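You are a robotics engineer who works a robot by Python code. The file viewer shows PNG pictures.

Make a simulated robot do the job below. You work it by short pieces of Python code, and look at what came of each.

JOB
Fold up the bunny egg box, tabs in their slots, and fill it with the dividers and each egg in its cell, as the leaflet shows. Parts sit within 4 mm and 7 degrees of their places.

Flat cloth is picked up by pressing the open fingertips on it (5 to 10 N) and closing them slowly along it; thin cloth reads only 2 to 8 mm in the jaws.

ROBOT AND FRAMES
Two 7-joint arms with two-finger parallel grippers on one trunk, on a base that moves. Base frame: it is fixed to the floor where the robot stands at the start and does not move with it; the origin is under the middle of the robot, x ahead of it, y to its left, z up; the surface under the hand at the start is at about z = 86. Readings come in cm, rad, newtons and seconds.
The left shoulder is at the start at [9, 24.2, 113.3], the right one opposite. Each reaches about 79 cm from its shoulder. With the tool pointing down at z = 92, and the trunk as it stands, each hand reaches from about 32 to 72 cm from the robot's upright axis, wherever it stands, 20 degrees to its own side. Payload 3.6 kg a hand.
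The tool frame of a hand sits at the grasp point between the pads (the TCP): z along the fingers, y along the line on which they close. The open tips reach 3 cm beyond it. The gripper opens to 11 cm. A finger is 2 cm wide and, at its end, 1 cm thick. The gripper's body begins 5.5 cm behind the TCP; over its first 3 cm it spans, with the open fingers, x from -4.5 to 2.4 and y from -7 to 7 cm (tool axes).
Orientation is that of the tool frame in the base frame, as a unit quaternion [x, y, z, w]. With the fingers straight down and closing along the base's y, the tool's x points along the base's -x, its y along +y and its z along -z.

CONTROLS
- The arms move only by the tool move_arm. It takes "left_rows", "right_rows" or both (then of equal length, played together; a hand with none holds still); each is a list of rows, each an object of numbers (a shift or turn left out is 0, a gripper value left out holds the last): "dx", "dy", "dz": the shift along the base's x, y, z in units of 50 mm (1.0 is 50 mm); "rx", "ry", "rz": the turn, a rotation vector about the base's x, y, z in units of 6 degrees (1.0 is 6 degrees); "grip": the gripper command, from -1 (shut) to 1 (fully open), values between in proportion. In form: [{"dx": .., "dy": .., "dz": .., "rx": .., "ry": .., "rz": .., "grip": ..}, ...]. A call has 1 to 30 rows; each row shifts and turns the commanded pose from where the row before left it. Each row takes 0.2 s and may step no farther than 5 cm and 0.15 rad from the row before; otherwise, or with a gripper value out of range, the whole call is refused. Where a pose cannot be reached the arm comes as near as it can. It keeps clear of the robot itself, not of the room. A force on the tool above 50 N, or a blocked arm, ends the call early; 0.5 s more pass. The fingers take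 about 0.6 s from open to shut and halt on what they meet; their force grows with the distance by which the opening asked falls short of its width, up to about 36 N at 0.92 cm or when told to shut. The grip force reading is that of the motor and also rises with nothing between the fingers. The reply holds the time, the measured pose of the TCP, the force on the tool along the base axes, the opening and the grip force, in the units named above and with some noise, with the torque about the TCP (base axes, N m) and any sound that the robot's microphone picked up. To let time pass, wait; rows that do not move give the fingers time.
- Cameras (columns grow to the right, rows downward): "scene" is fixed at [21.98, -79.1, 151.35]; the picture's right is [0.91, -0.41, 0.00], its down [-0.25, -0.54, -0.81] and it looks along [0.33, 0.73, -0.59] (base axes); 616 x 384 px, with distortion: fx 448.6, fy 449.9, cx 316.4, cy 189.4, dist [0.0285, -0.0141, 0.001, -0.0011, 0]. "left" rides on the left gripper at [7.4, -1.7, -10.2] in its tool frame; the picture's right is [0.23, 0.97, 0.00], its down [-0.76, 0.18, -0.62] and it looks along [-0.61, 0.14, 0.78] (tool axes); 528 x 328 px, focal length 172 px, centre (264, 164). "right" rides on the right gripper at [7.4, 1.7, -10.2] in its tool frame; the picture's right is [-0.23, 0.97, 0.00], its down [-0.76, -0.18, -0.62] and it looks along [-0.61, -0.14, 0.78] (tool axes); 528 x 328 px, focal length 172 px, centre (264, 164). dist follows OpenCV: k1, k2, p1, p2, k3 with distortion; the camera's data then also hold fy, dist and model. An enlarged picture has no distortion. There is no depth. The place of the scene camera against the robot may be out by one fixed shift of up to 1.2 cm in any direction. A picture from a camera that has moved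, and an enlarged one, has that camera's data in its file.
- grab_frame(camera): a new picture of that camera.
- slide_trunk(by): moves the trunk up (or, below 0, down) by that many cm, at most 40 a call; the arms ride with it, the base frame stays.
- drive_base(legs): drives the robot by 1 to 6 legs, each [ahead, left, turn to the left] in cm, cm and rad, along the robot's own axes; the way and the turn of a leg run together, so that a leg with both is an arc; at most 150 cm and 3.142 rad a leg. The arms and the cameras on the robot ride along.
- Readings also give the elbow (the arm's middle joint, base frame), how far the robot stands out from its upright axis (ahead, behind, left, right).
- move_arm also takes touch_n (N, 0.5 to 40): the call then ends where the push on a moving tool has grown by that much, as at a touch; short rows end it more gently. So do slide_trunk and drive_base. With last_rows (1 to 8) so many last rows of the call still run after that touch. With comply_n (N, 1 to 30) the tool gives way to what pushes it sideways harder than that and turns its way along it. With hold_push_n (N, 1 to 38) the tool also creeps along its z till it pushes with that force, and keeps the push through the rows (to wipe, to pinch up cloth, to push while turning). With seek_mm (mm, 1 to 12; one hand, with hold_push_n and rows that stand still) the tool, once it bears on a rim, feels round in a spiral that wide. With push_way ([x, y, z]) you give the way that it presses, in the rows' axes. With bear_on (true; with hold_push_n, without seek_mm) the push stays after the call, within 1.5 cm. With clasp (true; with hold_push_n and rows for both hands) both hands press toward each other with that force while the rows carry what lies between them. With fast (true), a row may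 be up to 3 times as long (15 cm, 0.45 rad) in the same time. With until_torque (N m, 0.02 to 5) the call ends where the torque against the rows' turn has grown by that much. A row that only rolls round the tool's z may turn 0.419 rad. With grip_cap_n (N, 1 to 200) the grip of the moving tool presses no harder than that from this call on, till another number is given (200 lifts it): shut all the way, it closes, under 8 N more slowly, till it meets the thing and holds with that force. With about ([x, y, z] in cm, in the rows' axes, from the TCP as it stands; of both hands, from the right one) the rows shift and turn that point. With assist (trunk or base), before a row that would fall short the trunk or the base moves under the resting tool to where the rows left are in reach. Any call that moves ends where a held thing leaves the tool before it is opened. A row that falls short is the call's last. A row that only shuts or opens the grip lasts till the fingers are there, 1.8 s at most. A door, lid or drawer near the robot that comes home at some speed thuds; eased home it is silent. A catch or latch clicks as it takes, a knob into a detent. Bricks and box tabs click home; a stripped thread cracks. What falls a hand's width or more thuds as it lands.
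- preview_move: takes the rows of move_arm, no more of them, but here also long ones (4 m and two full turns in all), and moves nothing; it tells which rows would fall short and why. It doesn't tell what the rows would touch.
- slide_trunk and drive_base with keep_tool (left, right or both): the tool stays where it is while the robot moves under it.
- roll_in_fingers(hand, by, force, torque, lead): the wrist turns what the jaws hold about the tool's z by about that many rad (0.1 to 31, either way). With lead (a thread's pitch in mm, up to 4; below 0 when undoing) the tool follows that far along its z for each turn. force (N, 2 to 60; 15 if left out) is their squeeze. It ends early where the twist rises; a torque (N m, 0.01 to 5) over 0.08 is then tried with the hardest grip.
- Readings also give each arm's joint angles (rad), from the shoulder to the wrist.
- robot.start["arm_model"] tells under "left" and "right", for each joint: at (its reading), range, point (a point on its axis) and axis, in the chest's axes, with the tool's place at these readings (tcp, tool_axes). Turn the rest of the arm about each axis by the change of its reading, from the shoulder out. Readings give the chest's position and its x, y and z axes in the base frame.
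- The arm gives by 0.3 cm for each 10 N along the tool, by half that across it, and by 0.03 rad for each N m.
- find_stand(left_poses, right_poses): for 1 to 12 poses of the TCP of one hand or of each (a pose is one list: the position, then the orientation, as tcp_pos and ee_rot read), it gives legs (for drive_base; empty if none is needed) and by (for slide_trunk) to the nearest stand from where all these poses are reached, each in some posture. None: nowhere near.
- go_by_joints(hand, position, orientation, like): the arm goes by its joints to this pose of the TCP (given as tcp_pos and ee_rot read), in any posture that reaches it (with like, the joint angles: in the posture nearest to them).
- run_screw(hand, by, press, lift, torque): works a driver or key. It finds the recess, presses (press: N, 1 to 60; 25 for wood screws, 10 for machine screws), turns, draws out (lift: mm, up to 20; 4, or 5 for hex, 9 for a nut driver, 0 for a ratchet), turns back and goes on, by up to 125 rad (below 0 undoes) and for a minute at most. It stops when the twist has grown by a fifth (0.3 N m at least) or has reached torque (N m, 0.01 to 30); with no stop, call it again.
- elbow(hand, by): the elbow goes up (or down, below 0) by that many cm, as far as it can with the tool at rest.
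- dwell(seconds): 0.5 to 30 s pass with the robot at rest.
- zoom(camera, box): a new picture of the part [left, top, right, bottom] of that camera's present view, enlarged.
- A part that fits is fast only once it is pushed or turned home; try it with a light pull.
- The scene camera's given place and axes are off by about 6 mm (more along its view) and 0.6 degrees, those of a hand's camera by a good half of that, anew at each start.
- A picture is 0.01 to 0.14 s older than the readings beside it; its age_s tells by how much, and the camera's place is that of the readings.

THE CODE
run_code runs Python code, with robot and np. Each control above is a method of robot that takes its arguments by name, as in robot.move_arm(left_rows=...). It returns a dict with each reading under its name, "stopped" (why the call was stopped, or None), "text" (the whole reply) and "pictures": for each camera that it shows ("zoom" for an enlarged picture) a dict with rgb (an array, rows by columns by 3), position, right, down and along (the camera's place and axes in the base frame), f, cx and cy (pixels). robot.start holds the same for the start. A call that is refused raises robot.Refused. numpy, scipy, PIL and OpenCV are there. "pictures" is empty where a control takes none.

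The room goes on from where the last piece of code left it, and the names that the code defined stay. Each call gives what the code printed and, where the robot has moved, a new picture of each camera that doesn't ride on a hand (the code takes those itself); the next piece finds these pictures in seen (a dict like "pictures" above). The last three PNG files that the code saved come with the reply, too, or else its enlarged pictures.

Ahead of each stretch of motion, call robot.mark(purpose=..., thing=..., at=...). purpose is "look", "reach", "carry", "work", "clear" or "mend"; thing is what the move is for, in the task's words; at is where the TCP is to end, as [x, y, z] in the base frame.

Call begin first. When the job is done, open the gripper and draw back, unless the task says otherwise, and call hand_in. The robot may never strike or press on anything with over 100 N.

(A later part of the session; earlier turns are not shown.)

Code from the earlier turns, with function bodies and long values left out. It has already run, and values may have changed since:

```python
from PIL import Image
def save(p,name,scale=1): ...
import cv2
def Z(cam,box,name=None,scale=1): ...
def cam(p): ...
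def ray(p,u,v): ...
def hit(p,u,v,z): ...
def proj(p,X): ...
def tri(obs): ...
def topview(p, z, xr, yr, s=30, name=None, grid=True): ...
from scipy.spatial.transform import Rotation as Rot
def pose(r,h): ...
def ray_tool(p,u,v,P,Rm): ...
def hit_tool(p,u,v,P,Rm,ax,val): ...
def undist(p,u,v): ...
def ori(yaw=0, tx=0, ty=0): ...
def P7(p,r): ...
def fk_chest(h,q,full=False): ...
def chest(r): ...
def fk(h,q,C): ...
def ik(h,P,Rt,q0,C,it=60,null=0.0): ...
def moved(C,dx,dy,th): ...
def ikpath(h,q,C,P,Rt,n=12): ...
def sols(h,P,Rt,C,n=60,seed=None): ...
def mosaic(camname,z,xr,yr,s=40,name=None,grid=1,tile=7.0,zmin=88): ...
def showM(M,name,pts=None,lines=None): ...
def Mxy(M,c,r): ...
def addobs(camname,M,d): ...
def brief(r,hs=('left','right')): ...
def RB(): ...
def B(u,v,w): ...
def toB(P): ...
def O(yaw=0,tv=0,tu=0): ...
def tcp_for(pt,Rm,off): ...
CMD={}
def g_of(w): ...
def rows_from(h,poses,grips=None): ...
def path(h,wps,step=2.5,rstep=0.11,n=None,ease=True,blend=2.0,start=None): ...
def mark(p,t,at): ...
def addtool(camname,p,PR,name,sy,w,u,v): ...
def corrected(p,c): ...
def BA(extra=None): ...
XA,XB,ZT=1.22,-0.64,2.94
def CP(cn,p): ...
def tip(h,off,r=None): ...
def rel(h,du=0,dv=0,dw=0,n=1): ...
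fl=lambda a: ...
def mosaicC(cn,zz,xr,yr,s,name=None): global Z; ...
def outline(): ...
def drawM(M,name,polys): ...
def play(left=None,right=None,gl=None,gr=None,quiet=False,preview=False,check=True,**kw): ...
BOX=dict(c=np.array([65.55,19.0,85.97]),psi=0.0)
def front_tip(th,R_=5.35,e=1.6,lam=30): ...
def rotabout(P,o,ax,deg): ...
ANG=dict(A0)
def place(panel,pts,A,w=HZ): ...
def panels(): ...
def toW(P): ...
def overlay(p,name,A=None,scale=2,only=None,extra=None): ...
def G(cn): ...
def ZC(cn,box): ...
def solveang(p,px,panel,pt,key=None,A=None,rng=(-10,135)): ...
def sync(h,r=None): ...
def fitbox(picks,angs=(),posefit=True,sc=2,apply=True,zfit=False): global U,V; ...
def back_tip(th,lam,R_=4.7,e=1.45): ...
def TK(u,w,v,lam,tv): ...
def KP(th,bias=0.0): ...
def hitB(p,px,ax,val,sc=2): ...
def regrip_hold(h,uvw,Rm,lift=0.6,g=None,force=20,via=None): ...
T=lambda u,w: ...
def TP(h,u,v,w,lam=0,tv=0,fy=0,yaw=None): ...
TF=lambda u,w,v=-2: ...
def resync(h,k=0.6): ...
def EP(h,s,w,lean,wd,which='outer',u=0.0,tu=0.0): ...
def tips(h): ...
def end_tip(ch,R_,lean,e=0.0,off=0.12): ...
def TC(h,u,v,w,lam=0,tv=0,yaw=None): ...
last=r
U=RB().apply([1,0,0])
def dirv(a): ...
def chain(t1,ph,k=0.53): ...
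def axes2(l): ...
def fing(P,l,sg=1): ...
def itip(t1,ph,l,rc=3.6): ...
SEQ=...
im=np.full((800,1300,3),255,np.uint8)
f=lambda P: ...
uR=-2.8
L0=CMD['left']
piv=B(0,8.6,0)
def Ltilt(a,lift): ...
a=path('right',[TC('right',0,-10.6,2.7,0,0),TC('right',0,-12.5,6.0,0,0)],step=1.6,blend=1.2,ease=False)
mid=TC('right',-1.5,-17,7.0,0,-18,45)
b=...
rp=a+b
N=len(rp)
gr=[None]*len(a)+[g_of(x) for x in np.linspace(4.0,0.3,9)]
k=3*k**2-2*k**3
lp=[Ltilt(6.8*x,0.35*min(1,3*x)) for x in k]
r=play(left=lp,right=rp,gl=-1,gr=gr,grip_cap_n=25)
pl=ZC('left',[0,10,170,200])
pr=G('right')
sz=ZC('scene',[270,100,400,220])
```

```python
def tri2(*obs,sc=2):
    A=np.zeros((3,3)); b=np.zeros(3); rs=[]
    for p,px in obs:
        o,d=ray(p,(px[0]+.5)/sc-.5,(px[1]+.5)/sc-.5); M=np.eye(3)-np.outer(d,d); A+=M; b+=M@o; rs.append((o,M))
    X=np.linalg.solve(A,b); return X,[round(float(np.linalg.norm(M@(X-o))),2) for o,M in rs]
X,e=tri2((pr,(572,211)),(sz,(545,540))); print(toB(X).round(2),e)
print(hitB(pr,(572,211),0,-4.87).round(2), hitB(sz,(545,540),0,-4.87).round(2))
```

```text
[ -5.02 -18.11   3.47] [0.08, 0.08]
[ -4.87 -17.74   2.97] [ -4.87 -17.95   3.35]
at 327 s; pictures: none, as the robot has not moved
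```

```python
def RP(t1,ph,l,wd,rc,ds=0,dw=0):
    P=itip(t1,ph,l,rc); return EP('right',P[0]+ds,P[1]+dw,l,wd,'inner',uR)
resync('right',0.7)
S=[(14,9,35,.3,3.65),(18,12,35,.3,3.65),(22,15,36,.3,3.65),(26,18,37,.3,3.65),(30,21,38,.3,3.65),(34,24,39,.75,3.62),(38,27,40,1.2,3.6),(42,30,40,1.7,3.58),(46,33,40,2.2,3.55),(50,36.5,40,2.7,3.5),(54,40,40,3.2,3.45)]
rp=[EP('right',s,w,35,.3,'inner',uR) for s,w in [(19.0,1.45),(18.5,1.35),(18.1,1.35),(17.9,1.35),(17.8,1.35),(17.72,1.35),(17.65,1.4)]]+[RP(*x) for x in S[1:]]
gr=[None]*7+[None if x[3]<0.5 else g_of(x[3]) for x in S[1:]]
lp=[CMD['left']]*3+[Ltilt(6.8*x,0.35*min(1,3*x)) for x in (0.9,0.7,0.5,0.3,0.15,0.05)]+[Ltilt(0,-0.05)]
mark('work','right end (fold it up)',rp[-1][0])
r=play(left=lp,right=rp,gr=gr); print(tips('right'),tips('left'))
pl=ZC('left',[0,10,170,200]); save(pl,'lz.png',2)
pr=G('right'); save(pr,'r.png',2)
sz=ZC('scene',[270,100,400,220]); save(sz,'sz.png',2)
```

```text
t=330.6 stopped=None
 left: p=[63.24, 26.72, 90.56] q=[0.011, 1.0, 0.0, 0.001] F=[-0.7, 1.3, 3.6] M=[0.01, -0.11, -0.01] w=0.6 gf=21.7
 right: p=[62.85, 3.66, 94.22] q=[0.008, 0.94, 0.341, 0.003] F=[0.4, -0.7, 0.9] M=[0.01, 0.0, -0.03] w=3.23 gf=0.1 
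 left joints allow a turn about the tool's z of: [4.887, -1.571] | right joints allow a turn about the tool's z of: [2.269, -4.538]
('outer', array([ -2.81, -14.32,   4.96]), 'inner', array([ -2.81, -11.84,   7.03])) ('outer', array([-2.83,  8.4 ,  1.65]), 'inner', array([-2.83,  7.8 ,  1.65]))
at 331 s; pictures: scene, lz.png, r.png, sz.png
```

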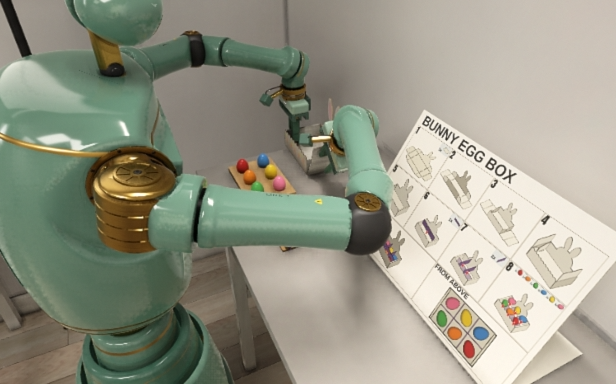

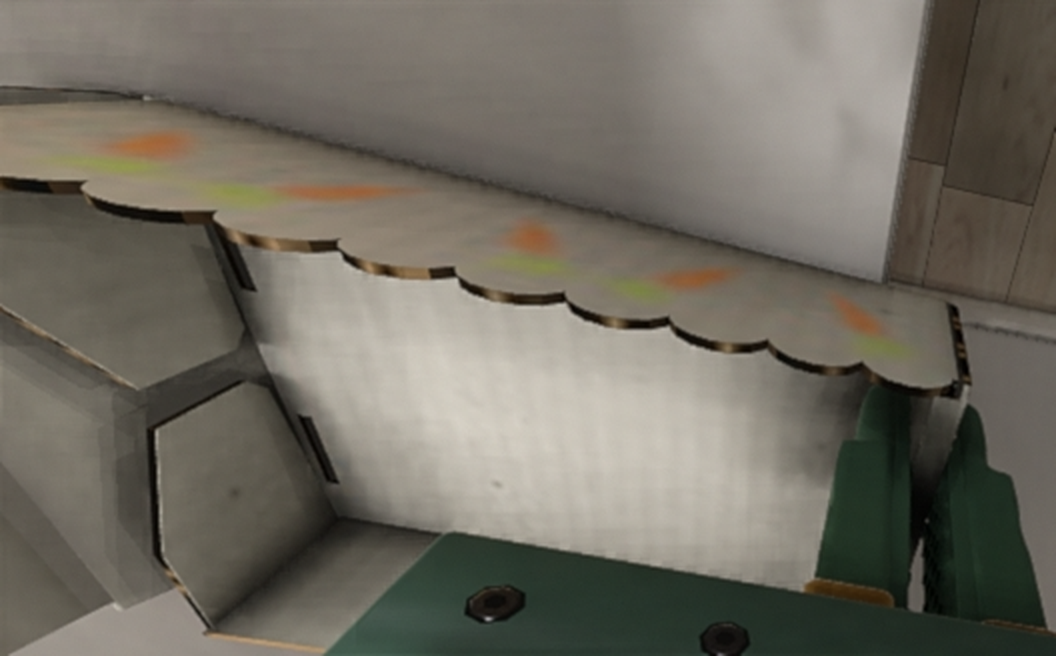

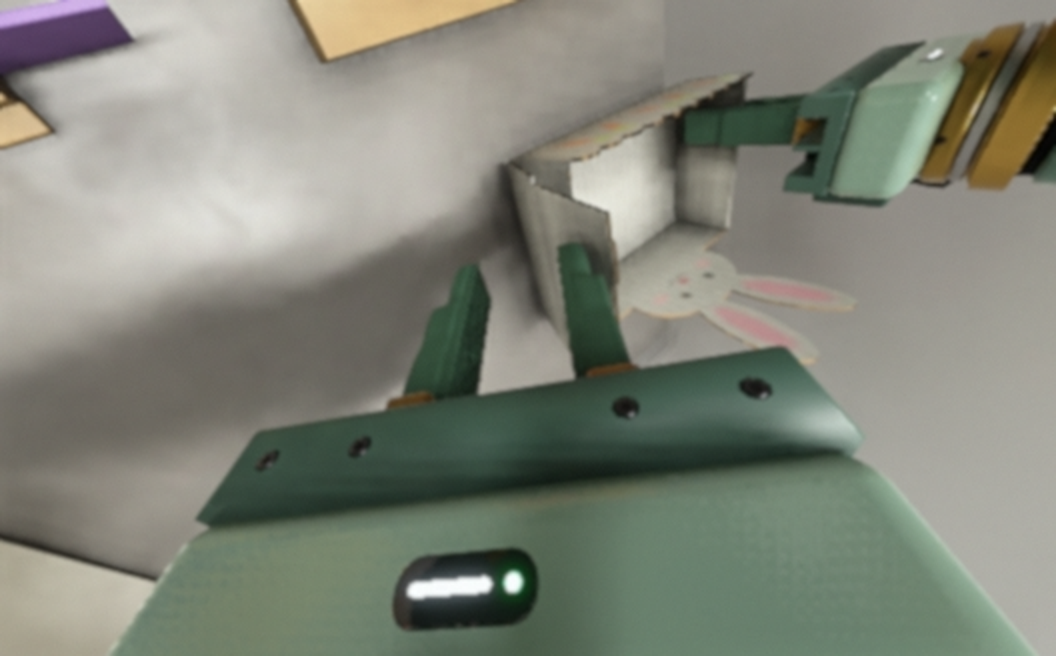

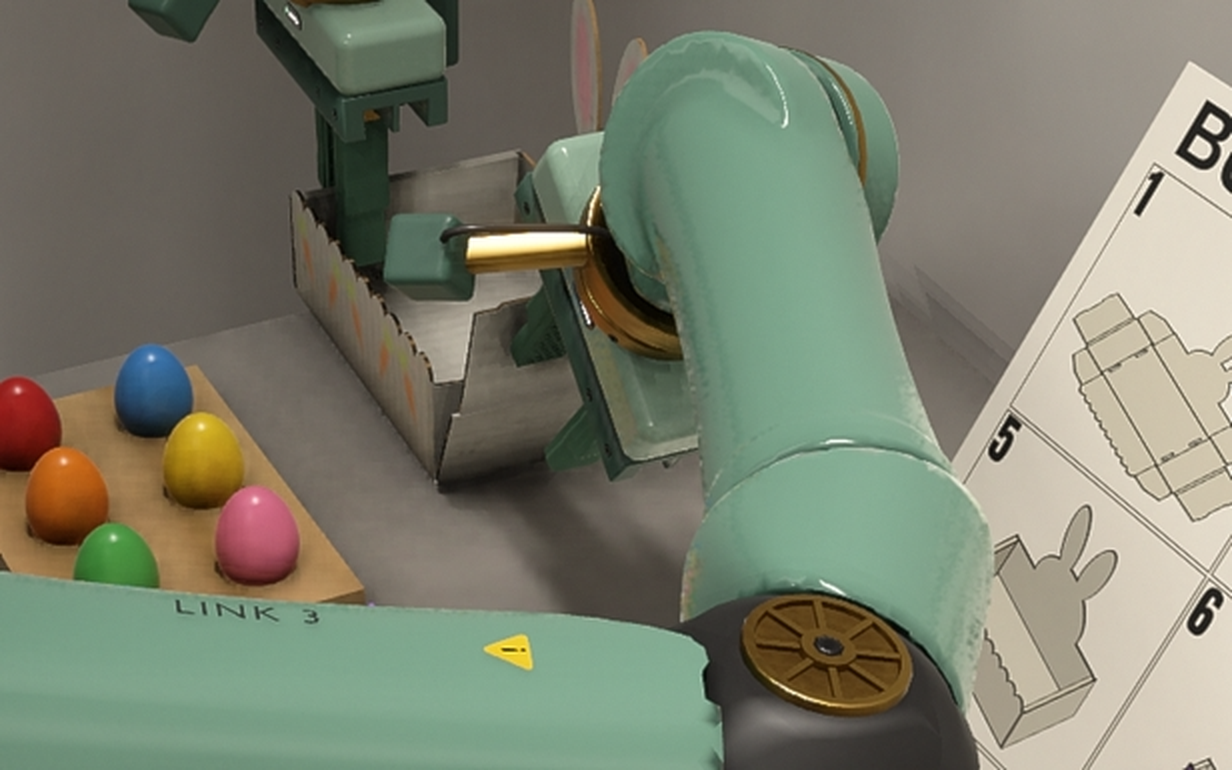

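```python
rz=ZC('right',[230,65,330,145]); save(rz,'rz.png',2)
for nm,px,u in [('H1',(440,487),-5.42),('H2',(452,416),-5.42),('E',(474,312),-4.87)]:
    print(nm,hitB(sz,px,0,u).round(2))
for nm,px,u in [('H1',(507,165),-5.42),('H2',(528,178),-5.42),('E',(609,212),-4.87)]:
    print(nm,hitB(pr,px,0,u).round(2))
print(np.round(chain(54,40),2))
```

```text
H1 [-5.42 -8.92  0.21]
H2 [ -5.42 -10.26   4.4 ]
E [ -4.87 -11.2    9.48]
H1 [-5.42 -8.7   0.2 ]
H2 [ -5.42 -10.03   3.64]
E [ -4.87 -10.87   9.02]
[[ 8.52  0.08]
 [11.21  3.79]
 [11.36  4.35]
 [11.03  9.07]]
at 331 s; pictures: rz.png
```

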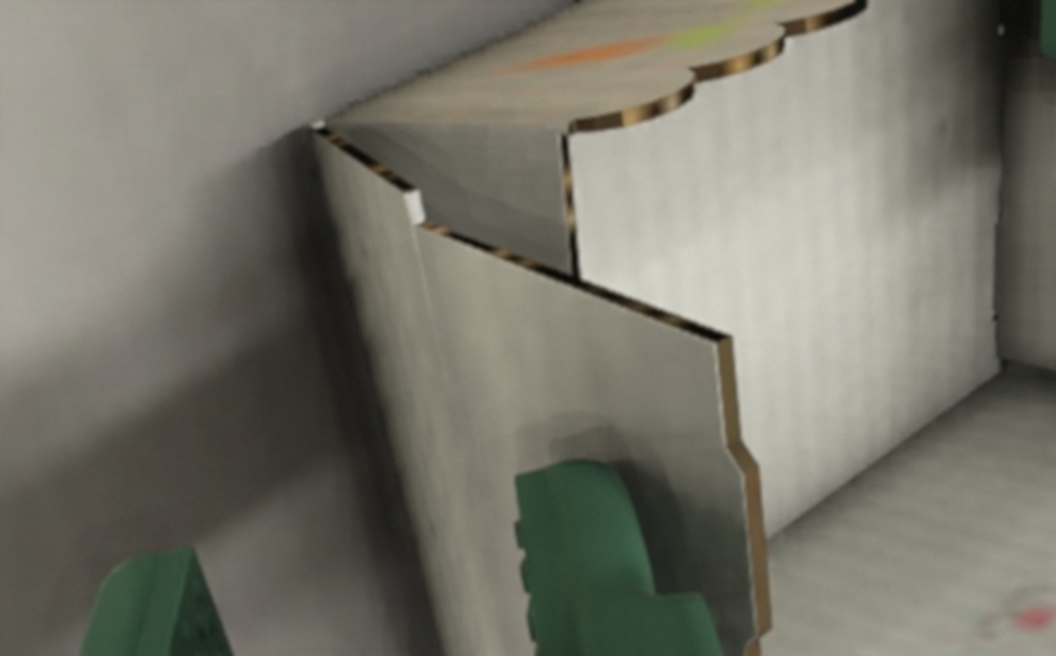

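```python
ANG.update(R1=72,R2=5,R3=5,FR=89,KR=89,F=89.5,K=89.5)
picks=[(rz,(321,129),'B',(-5.42,-8.52),0.085),(rz,(412,190),'R1',(-5.42,-13.1),0.085),(rz,(724,339),'R3',(-4.87,-18.21),0.085),(rz,(566,135),'FR',(-9.92,-8.2),0.085),
       (sz,(440,487),'B',(-5.42,-8.52),0.085),(sz,(452,416),'R1',(-5.42,-13.1),0.085),(sz,(474,312),'R3',(-4.87,-18.21),0.085),
       (pl,(116,607),'R1',(5.42,-13.1),0.085),(pl,(208,631),'KR',(9.92,-8.2),0.085),(pl,(953,305),'B',(-5.42,8.52),0.085)]
fitbox(picks,angs=('R1','R3'),apply=False)
fitbox(picks[:4],angs=('R1','R3'),apply=False)
```

```text
box [65.69 18.43] -1.68 {'R1': np.float64(68.5), 'R3': np.float64(7.3)} err [0.2  0.14 0.12 0.05 0.16 0.08 0.12 0.12 0.11 0.12]
box [65.91 18.39] -3.43 {'R1': np.float64(66.8), 'R3': np.float64(8.5)} err [0.07 0.04 0.03 0.08]
at 331 s; pictures: none, as the robot has not moved
```

```python
fitbox(picks,angs=('R1','R3'),apply=True)
resync('right',0.7)
S=[(72,13,39,3.55,3.03),(77,15,38,3.9,3.03),(82,17,37,3.9,3.05),(86,21,36,3.9,3.05),(88.5,28,34,3.9,3.08),(89.5,37,32,3.9,3.1),(90,46,30,3.9,3.1)]
rp=[RP(*x) for x in S]; gr=[g_of(x[3]) for x in S]
mark('work','right end (up, inner flap over)',rp[-1][0])
r=play(right=rp,gr=gr); print(tips('right'))
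rz=ZC('right',[220,65,340,155]); save(rz,'rz.png',2)
sz=ZC('scene',[270,100,400,220]); save(sz,'sz.png',2)
pl=ZC('left',[0,10,170,200]); save(pl,'lz.png',2)
```

```text
box [65.69 18.43] -1.68 {'R1': np.float64(68.5), 'R3': np.float64(7.3)} err [0.2  0.14 0.12 0.05 0.16 0.08 0.12 0.12 0.11 0.12]
t=332.3 stopped=None
 left: p=[63.23, 26.74, 90.54] q=[0.011, 1.0, 0.0, 0.002] F=[1.2, 2.1, 3.5] M=[-0.07, -0.16, 0.01] w=0.6 gf=22.5
 right: p=[62.94, 8.73, 94.56] q=[0.016, 0.965, 0.261, 0.006] F=[-0.3, -2.0, 0.4] M=[-0.04, 0.03, 0.01] w=3.89 gf=0.1 
 right joints allow a turn about the tool's z of: [2.094, -4.712]
('outer', array([-2.75, -9.97,  5.07]), 'inner', array([-2.74, -6.61,  7.03]))
at 332 s; pictures: scene, rz.png, sz.png, lz.png
```

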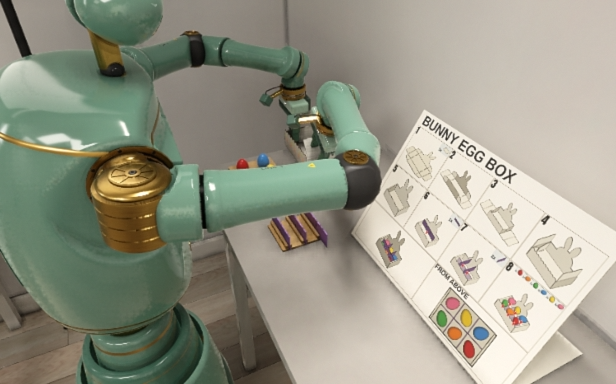

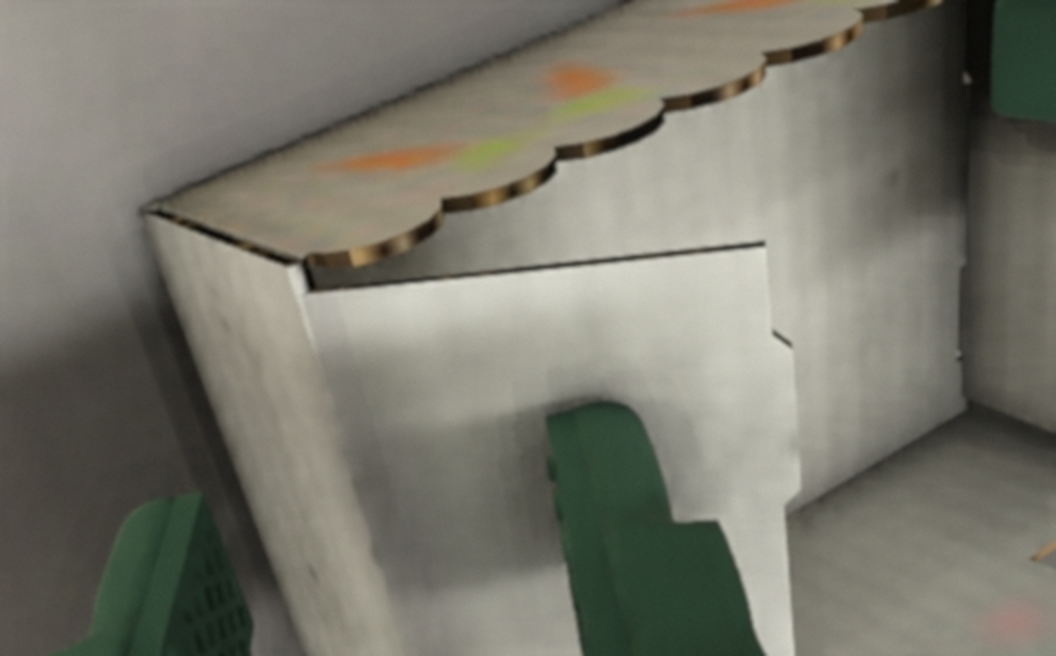

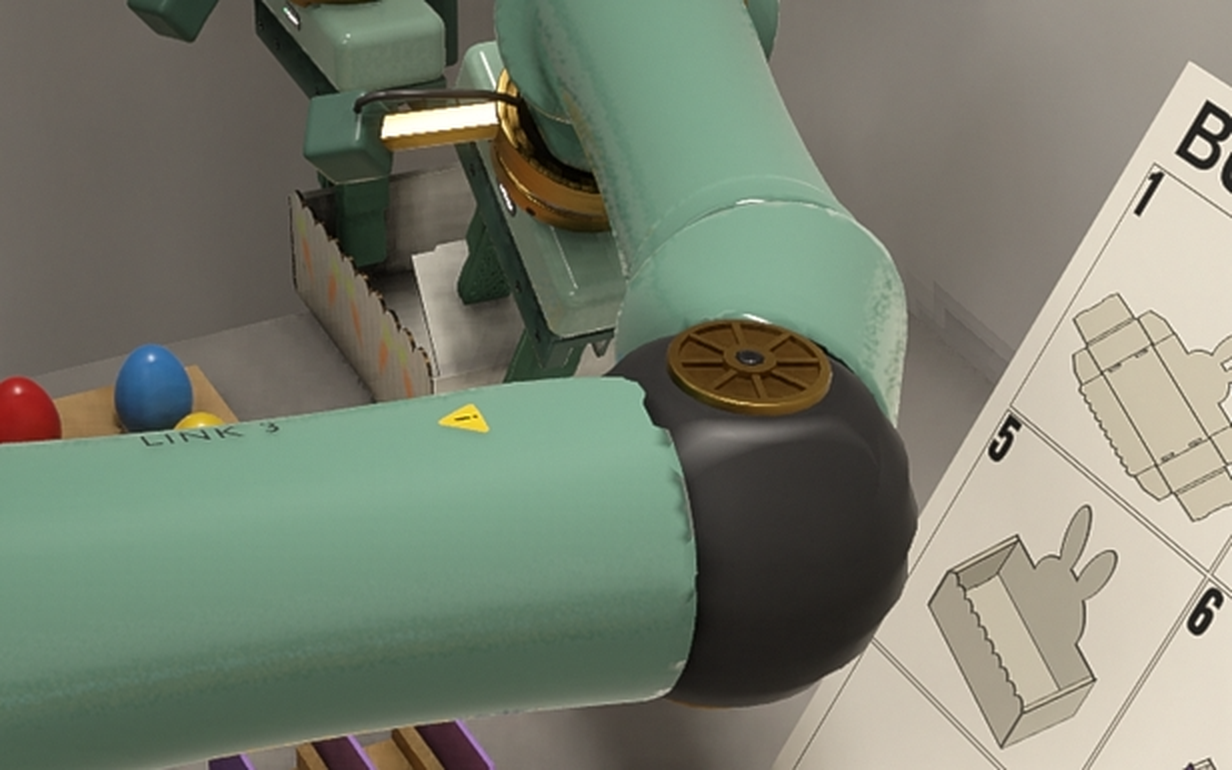

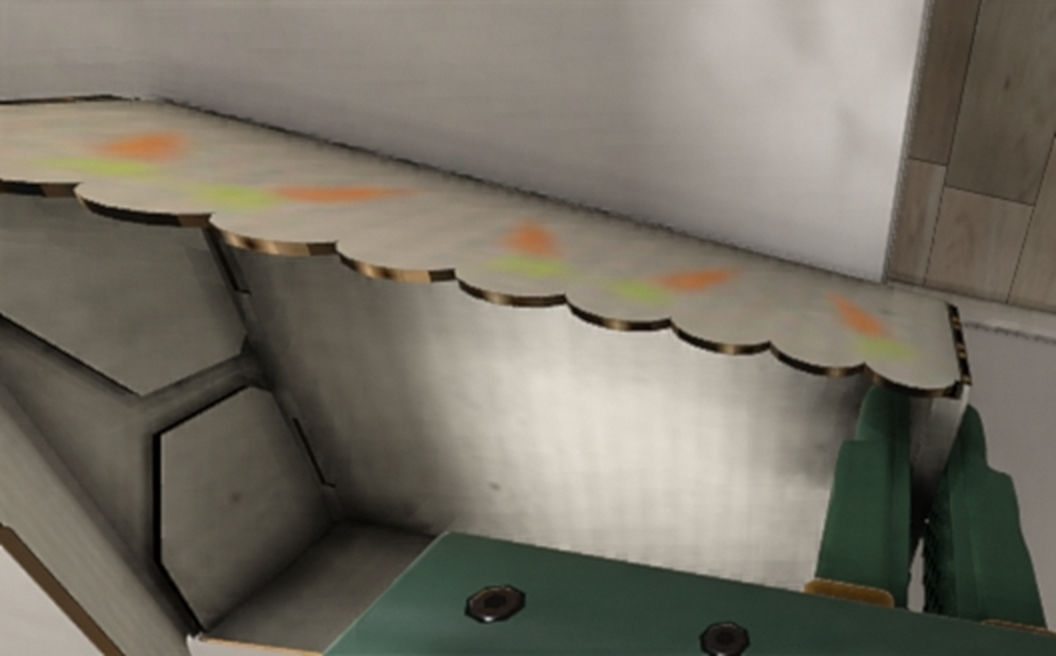

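```python
for nm,px,u in [('H1',(154,211),-5.42),('H2',(295,263),-5.42),('H3',(312,291),-5.08),('E',(765,244),-4.87)]:
    print(nm,hitB(rz,px,0,u).round(2))
print(np.round(chain(90,46),2))
resync('right',0.7)
S=[(90,56,27,3.9,3.12),(90,66,24,3.9,3.15),(90,76,21,3.9,3.2),(90,86,18,3.9,3.25),(90,96,16,3.9,3.3),(90,106,15,3.55,3.35),(90,116,14,3.55,3.4)]
for x in S: P=itip(*x[:3],x[4]); print(x,P.round(2),(P-x[3]*axes2(x[2])[1]).round(2))
rp=[RP(*x) for x in S]; gr=[g_of(x[3]) for x in S]
mark('work','right end inner flap (roll it over)',rp[-1][0])
r=play(right=rp,gr=gr); print(tips('right'))
rz=ZC('right',[205,65,325,155]); save(rz,'rz.png',2)
pl=ZC('left',[0,10,170,200]); save(pl,'lz.png',2)
```

```text
H1 [-5.42 -8.19 -0.06]
H2 [-5.42 -8.02  4.37]
H3 [-5.08 -7.96  4.48]
E [-4.87 -4.3   8.1 ]
[[8.52 0.08]
 [8.52 4.66]
 [8.28 5.19]
 [4.88 8.48]]
(90, 56, 27, 3.9, 3.12) [6.24 6.7 ] [9.71 4.93]
(90, 66, 24, 3.9, 3.15) [5.85 6.28] [9.41 4.69]
(90, 76, 21, 3.9, 3.2) [5.53 5.85] [9.17 4.45]
(90, 86, 18, 3.9, 3.25) [5.28 5.35] [8.99 4.15]
(90, 96, 16, 3.9, 3.3) [5.1 4.8] [8.85 3.73]
(90, 106, 15, 3.55, 3.35) [5.   4.21] [8.43 3.29]
(90, 116, 14, 3.55, 3.4) [5.01 3.57] [8.45 2.71]
t=334.0 stopped=None
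 left: p=[63.2, 26.7, 90.56] q=[0.011, 1.0, 0.001, 0.001] F=[-0.2, 0.8, 3.9] M=[0.06, -0.09, 0.03] w=0.6 gf=22.0
 right: p=[63.02, 10.95, 92.05] q=[0.016, 0.992, 0.124, 0.003] F=[0.4, -0.5, 1.0] M=[0.03, -0.06, -0.01] w=3.52 gf=0.4 
 right joints allow a turn about the tool's z of: [1.745, -4.887]
('outer', array([-2.74, -8.53,  2.8 ]), 'inner', array([-2.73, -5.12,  3.66]))
at 334 s; pictures: scene, rz.png, lz.png
```

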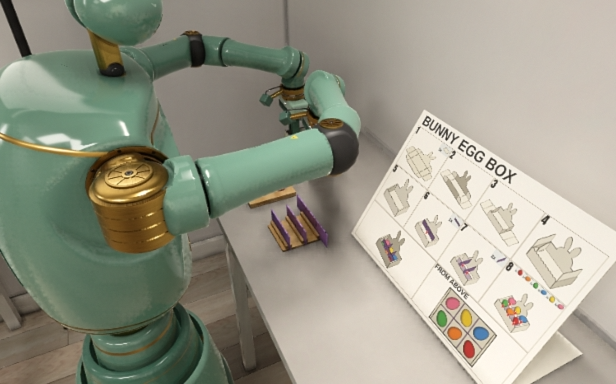

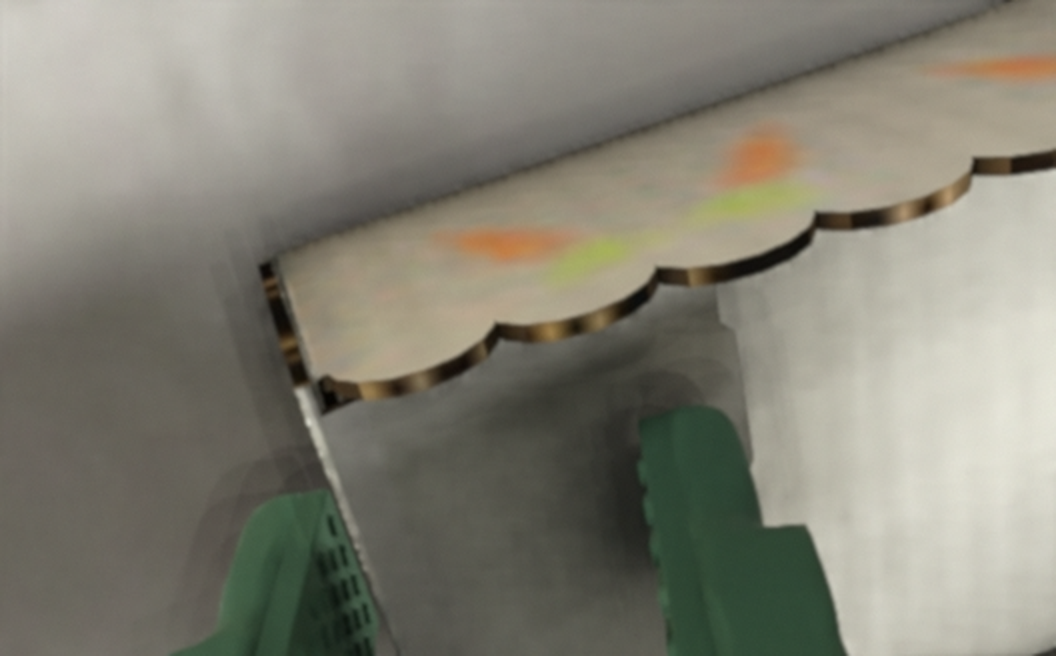

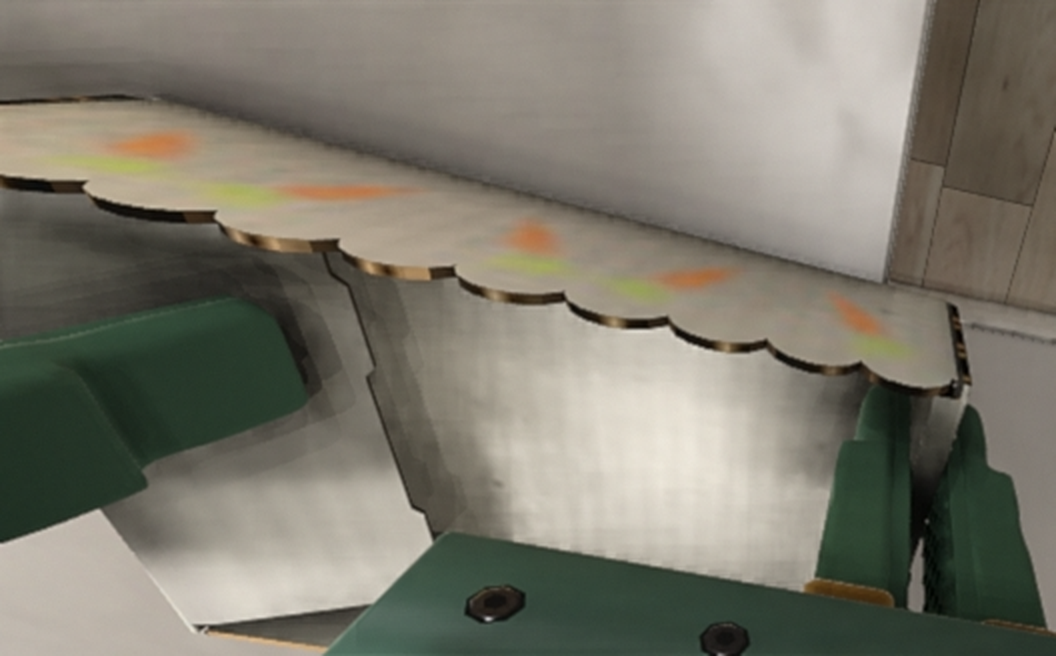

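```python
for nm,px,u in [('H1',(267,264),-5.42),('H2',(300,385),-5.42),('H2b',(322,412),-5.1)]:
    print(nm,hitB(rz,px,0,u).round(2))
wd=last['right_width']
for sg,px in ((-1,(329,491)),(1,(640,421))):
    X=tip('right',[1.05,sg*wd/2,ZT]); print(X.round(2),hitB(rz,px,0,X[0]).round(2))
ANG.update(R1=90,R2=100,R3=15)
picks=[(rz,(267,264),'B',(-5.42,-8.52),0.085),(rz,(300,385),'R1',(-5.42,-13.1),0.085),(rz,(721,322),'R3',(-4.0,-18.21),0.0),
       (pl,(197,629),'R1',(5.42,-13.1),0.085),(pl,(424,510),'R3',(1.75,-18.21),0.085),(pl,(370,376),'R3',(-1.75,-18.21),0.085),(pl,(953,305),'B',(-5.42,8.52),0.085)]
fitbox(picks,angs=('R1','R2','R3'),apply=False)
z2=ZC('right',[228,95,268,135]); save(z2,'z2.png',2)
z3=ZC('left',[0,150,70,215]); save(z3,'z3.png',2)
```

```text
H1 [-5.42 -8.56  0.09]
H2 [-5.42 -8.58  4.39]
H2b [-5.1  -8.47  4.42]
[-3.5  -8.53  2.8 ] [-3.5  -8.75  2.76]
[-3.49 -5.12  3.66] [-3.49 -5.14  3.65]
box [65.62 18.38] -1.14 {'R1': np.float64(91.6), 'R2': np.float64(111.2), 'R3': np.float64(-0.5)} err [0.05 0.14 0.11 0.06 0.2  0.06 0.05]
at 334 s; pictures: z2.png, z3.png
```

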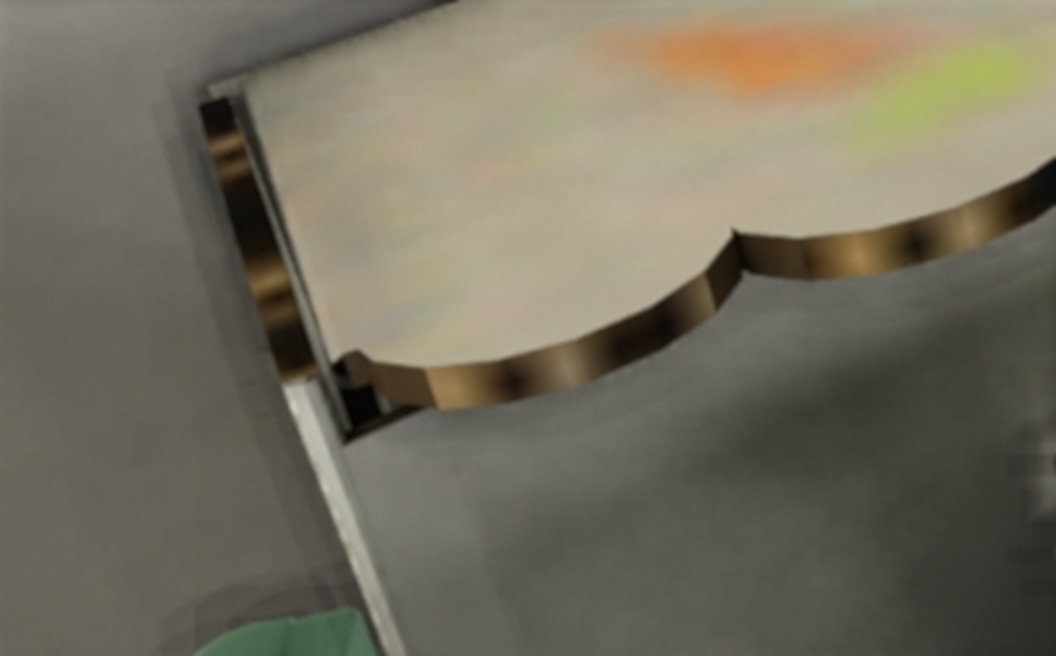

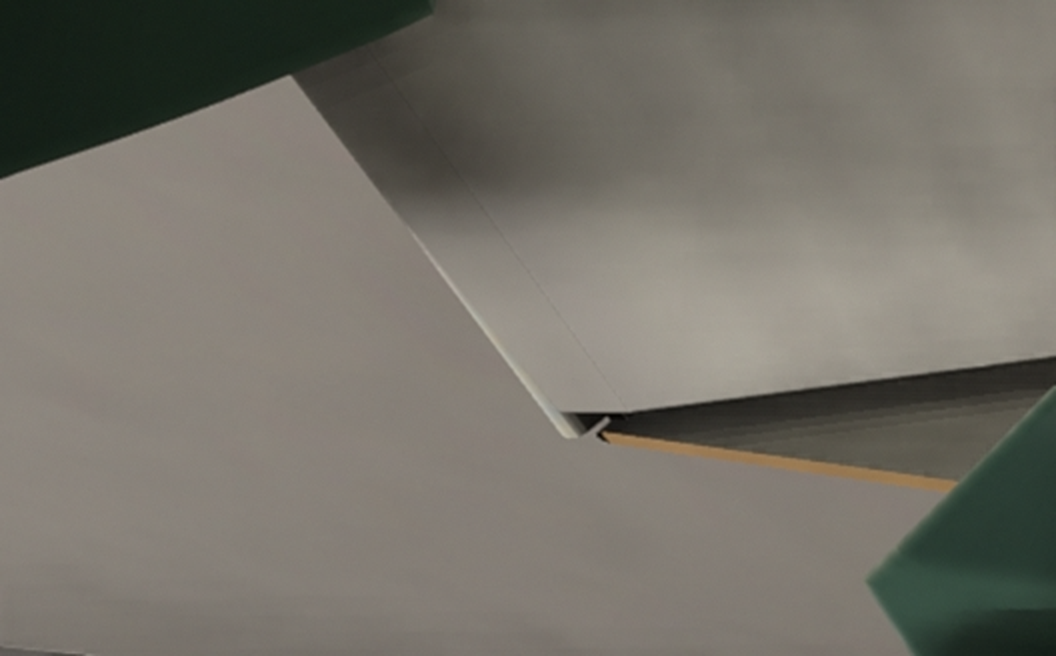

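```python
resync('right',0.8)
wp=[(5.32,3.15,11,3.22),(5.62,2.66,8,2.9),(5.95,2.27,5,2.58),(6.28,2.02,2,2.26),(6.6,1.87,0,1.94),(6.92,1.86,1.5,1.62),(7.24,1.88,3,1.3),(7.55,1.9,4,0.98),(7.72,1.9,4,0.82),(7.8,1.88,2,0.75),(7.88,1.86,0,0.68),(7.88,1.86,0,0.68)]
ps=[EP('right',s,w,l,wd,'inner',uR) for s,w,l,wd in wp]
gs=[g_of(x[3]) for x in wp[:8]]+[-1]*4
mark('work','right end inner flap (tabs into their slots)',ps[-1][0])
r=play(right=ps,gr=gs,grip_cap_n=16); print(tips('right'))
rz=ZC('right',[205,65,325,155]); save(rz,'rz.png',2)
pl=ZC('left',[0,10,170,200]); save(pl,'lz.png',2)
```

```text
t=337.9 stopped=None
 left: p=[63.25, 26.53, 90.47] q=[0.011, 1.0, 0.0, 0.001] F=[0.3, 0.6, 3.5] M=[0.01, -0.13, 0.07] w=0.6 gf=22.2
 right: p=[62.89, 10.2, 90.78] q=[0.011, 1.0, -0.001, -0.002] F=[-1.6, -1.0, 3.2] M=[0.0, 0.02, -0.01] w=0.62 gf=12.4 
 right joints allow a turn about the tool's z of: [1.571, -5.061]
('outer', array([-2.86, -8.62,  1.87]), 'inner', array([-2.86, -8.  ,  1.87]))
at 338 s; pictures: scene, rz.png, lz.png
```

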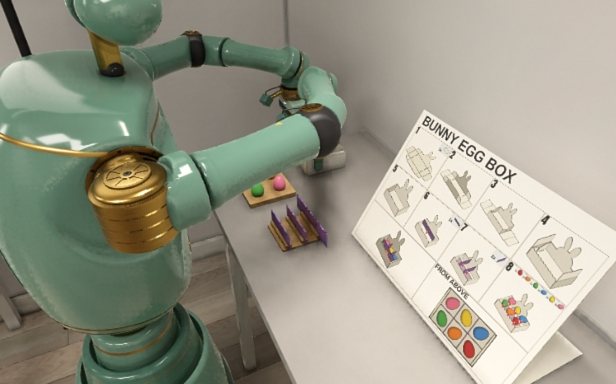

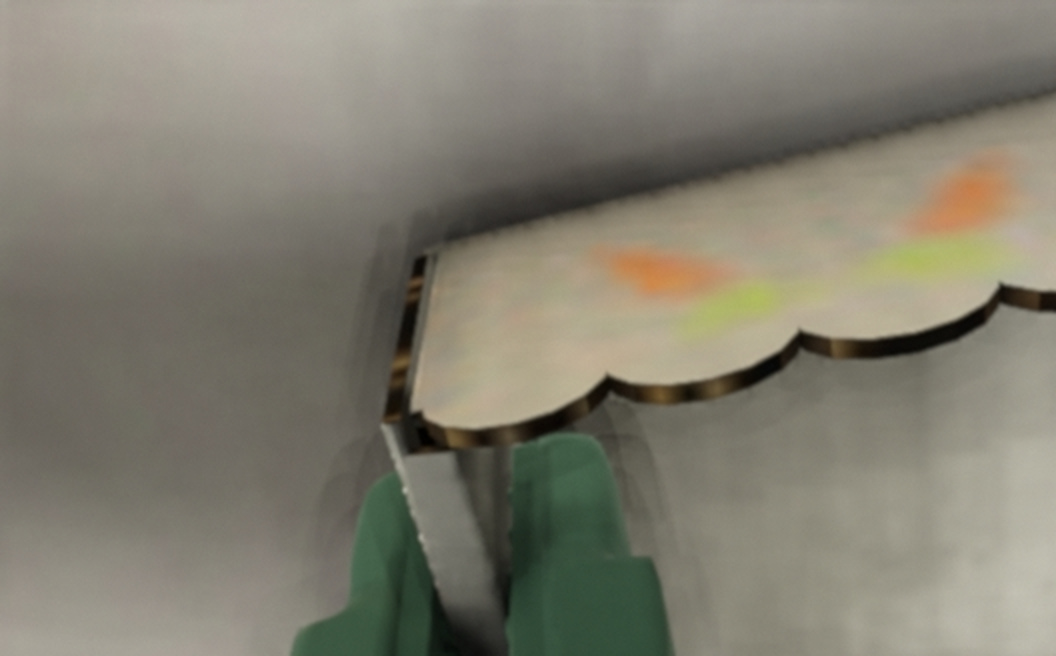

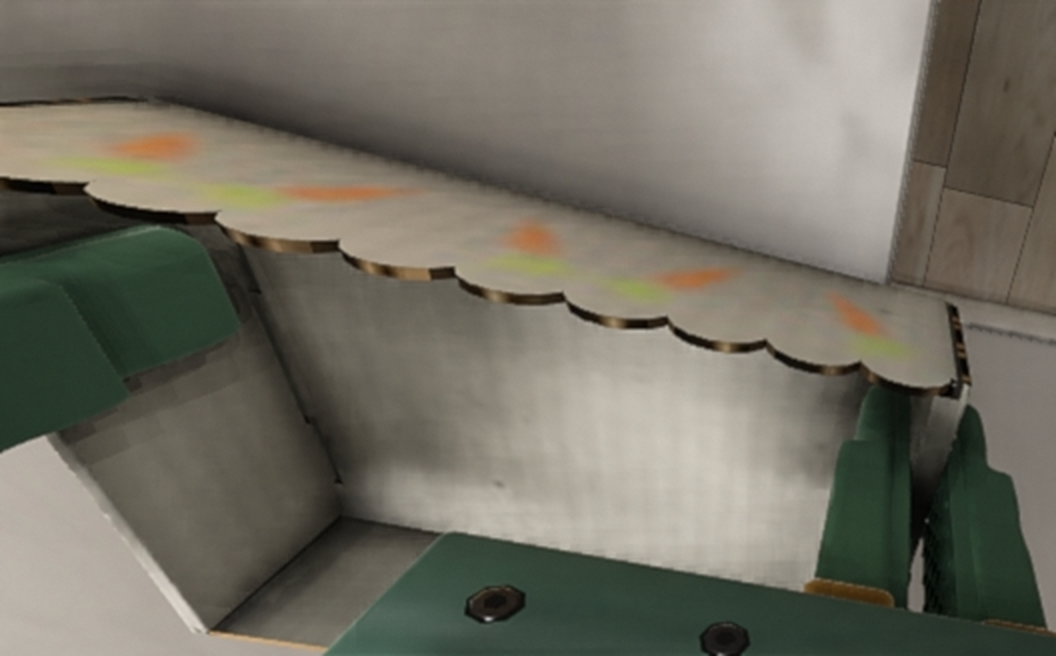

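```python
z3=ZC('left',[20,70,100,170]); save(z3,'z3a.png',2)
mark('work','right end inner flap (tabs into their slots)',CMD['right'][0]+[0,0,-0.3])
r=play(right=rel('right',0,0,-0.75,5)+rel('right',0,0,-0.75,1)); print(tips('right'))
z3=ZC('left',[20,70,100,170]); save(z3,'z3.png',2)
```

```text
t=339.2 stopped=None
 left: p=[63.22, 26.54, 90.47] q=[0.011, 1.0, 0.001, 0.001] F=[1.6, 0.1, 3.7] M=[0.01, -0.07, 0.1] w=0.6 gf=21.6
 right: p=[62.84, 10.41, 90.7] q=[0.01, 1.0, -0.002, -0.002] F=[-1.1, -0.8, 16.6] M=[-0.06, 0.01, 0.02] w=0.62 gf=14.5 
 right joints allow a turn about the tool's z of: [1.571, -5.061] | heard: click, click
('outer', array([-2.91, -8.42,  1.79]), 'inner', array([-2.92, -7.8 ,  1.79]))
at 339 s; pictures: scene, z3a.png, z3.png
```

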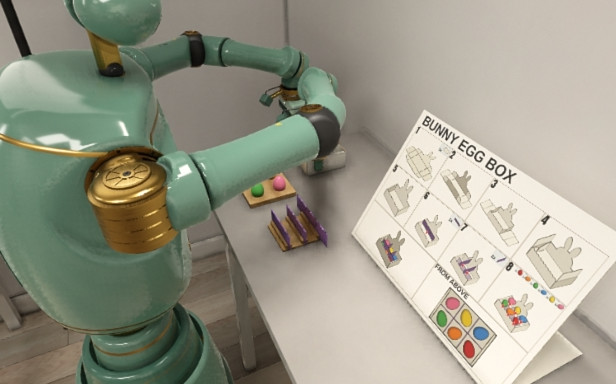

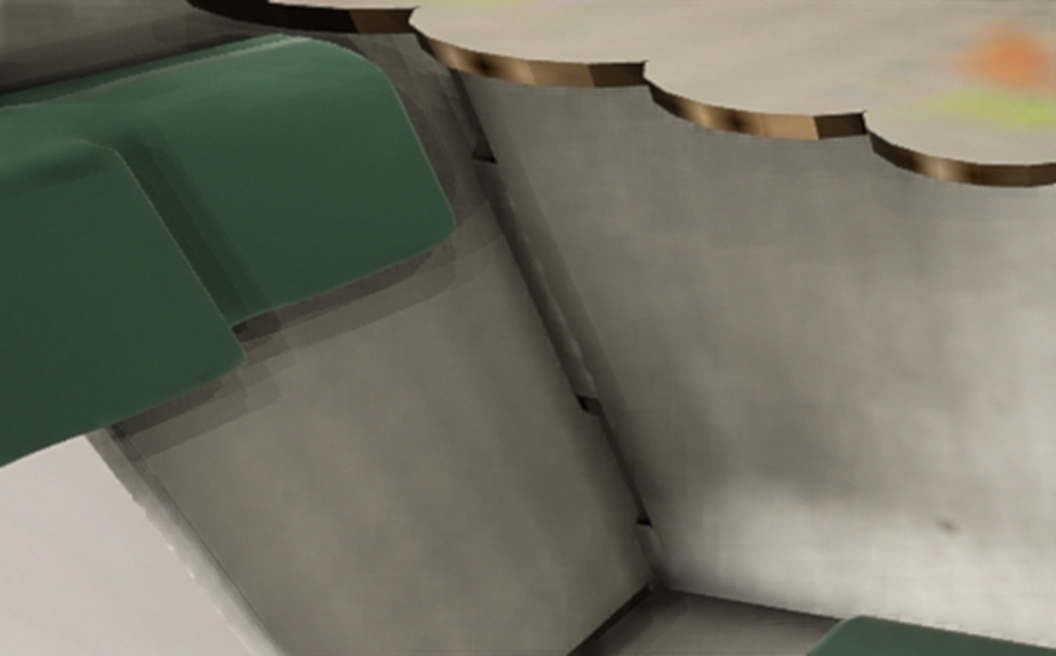

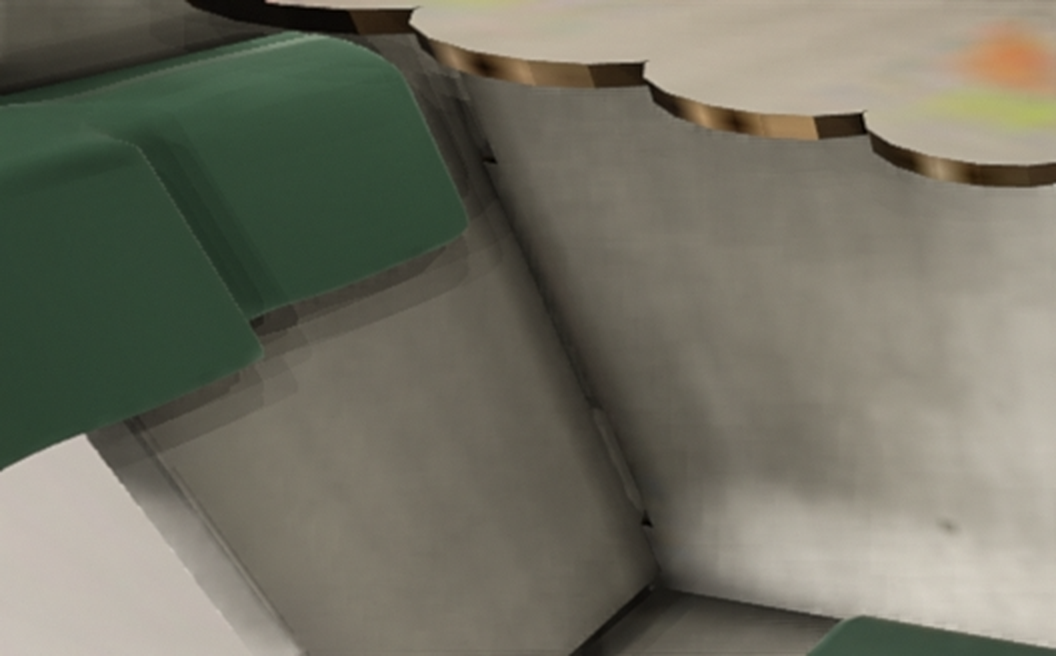

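```python
sd=ZC('scene',[250,185,350,255]); save(sd,'sd.png',2)
sl=ZC('scene',[380,230,560,380]); save(sl,'sl.png',2)
print(sd['rgb'].shape)
```

```text
(385, 616, 3)
at 339 s; pictures: sd.png, sl.png
```

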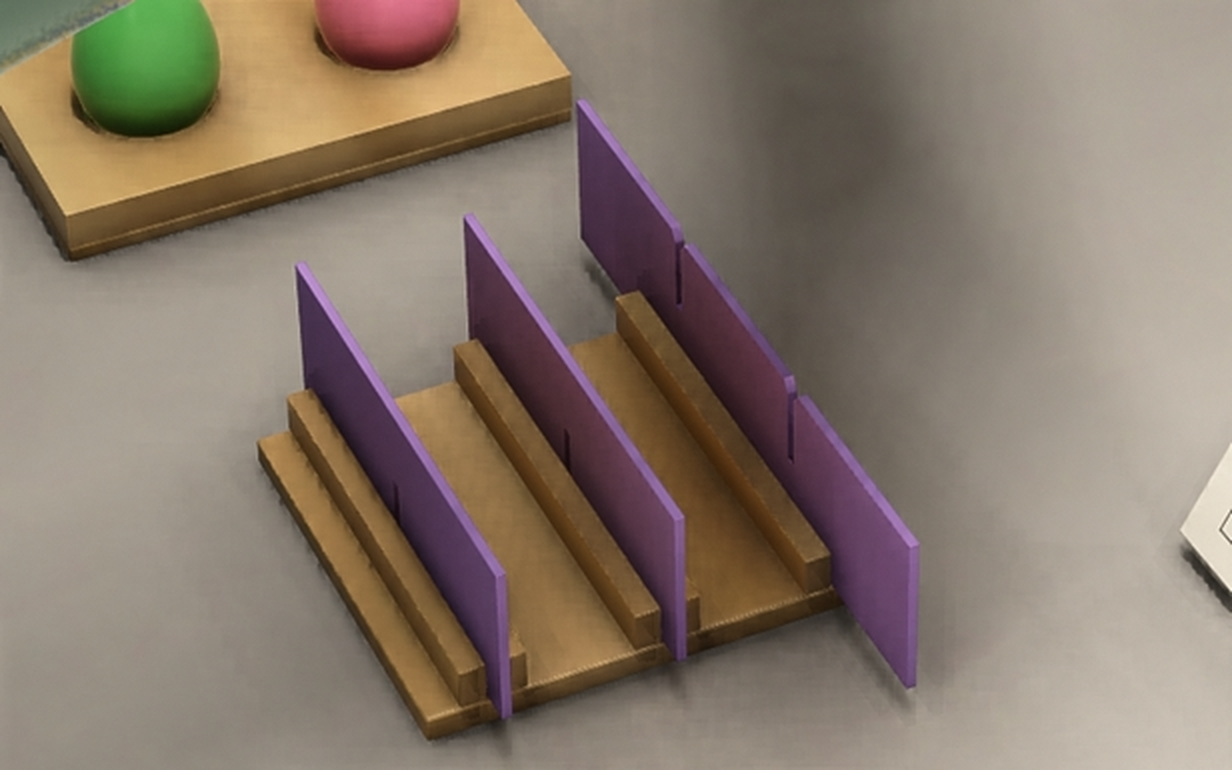

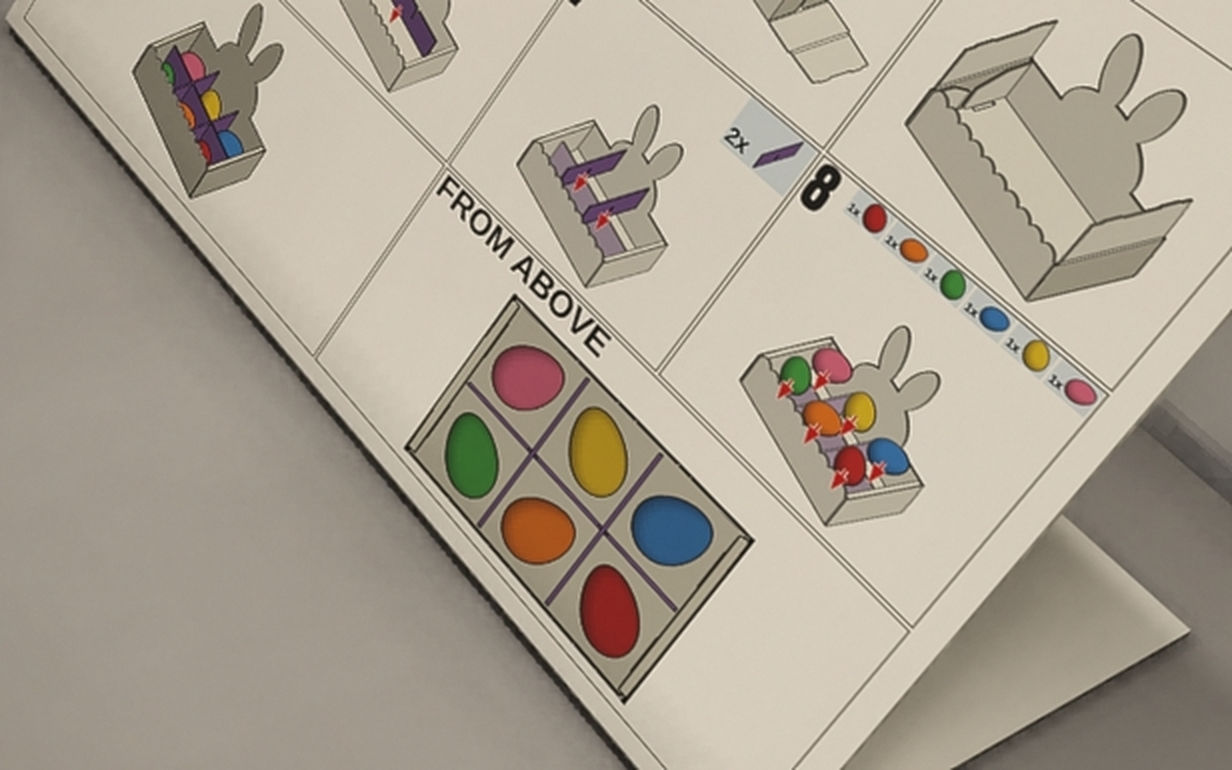

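```python
def hitW(p,px,ax,val,sc=2):
    o,d=ray(p,(px[0]+.5)/sc-.5,(px[1]+.5)/sc-.5); return o+d*(val-o[ax])/d[ax]
b=hitW(sd,(430,740),2,85.97); t=hitW(sd,(428,722),1,b[1]); print('rack corner',b.round(2),t.round(2))
zb=t[2]
DIV={}
for nm,bot,top,far in [('s1',(505,717),(502,574),(301,263)),('s2',(681,658),(680,517),(469,215)),('L',(910,686),(913,545),(583,100))]:
    Pb=hitW(sd,bot,2,zb); Pt=hitW(sd,top,1,Pb[1]); Pf=hitW(sd,far,2,Pt[2]); DIV[nm]=(Pt,Pf)
    print(nm,Pb.round(2),Pt.round(2),Pf.round(2),'len',np.linalg.norm(Pf-Pt).round(2),'ang',np.degrees(np.arctan2(*(Pf-Pt)[:2])).round(2))
zt=DIV['L'][0][2]
for px in [(679,233),(690,249),(790,378),(804,398)]: print(hitW(sd,px,2,zt).round(2))
print('slot bottom',hitW(sd,(791,461),0,DIV['L'][0][0]-0.1).round(2),'short slot top',hitW(sd,(566,429),0,DIV['s2'][0][0]-0.1).round(2))
print('rail top',hitW(sd,(462,672),1,hitW(sd,(463,703),2,zb)[1]).round(2))
```

```text
rack corner [ 44.37 -13.67  85.97] [ 44.35 -13.67  86.44]
s1 [ 45.73 -14.14  86.44] [ 45.79 -14.14  90.03] [45.52 -3.94 90.03] len 10.21 ang -1.55
s2 [ 49.39 -14.01  86.44] [ 49.42 -14.01  90.01] [49.14 -3.84 90.01] len 10.18 ang -1.54
L [ 53.05 -16.51  86.44] [ 53.05 -16.51  90.02] [52.72 -1.18 90.02] len 15.33 ang -1.25
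[52.78 -6.11 90.02]
[52.78 -6.68 90.02]
[ 52.95 -11.17  90.02]
[ 52.95 -11.82  90.02]
slot bottom [ 52.95 -11.21  87.94] short slot top [49.32 -8.46 87.89]
rail top [ 45.15 -13.46  87.24]
at 339 s; pictures: none, as the robot has not moved
```

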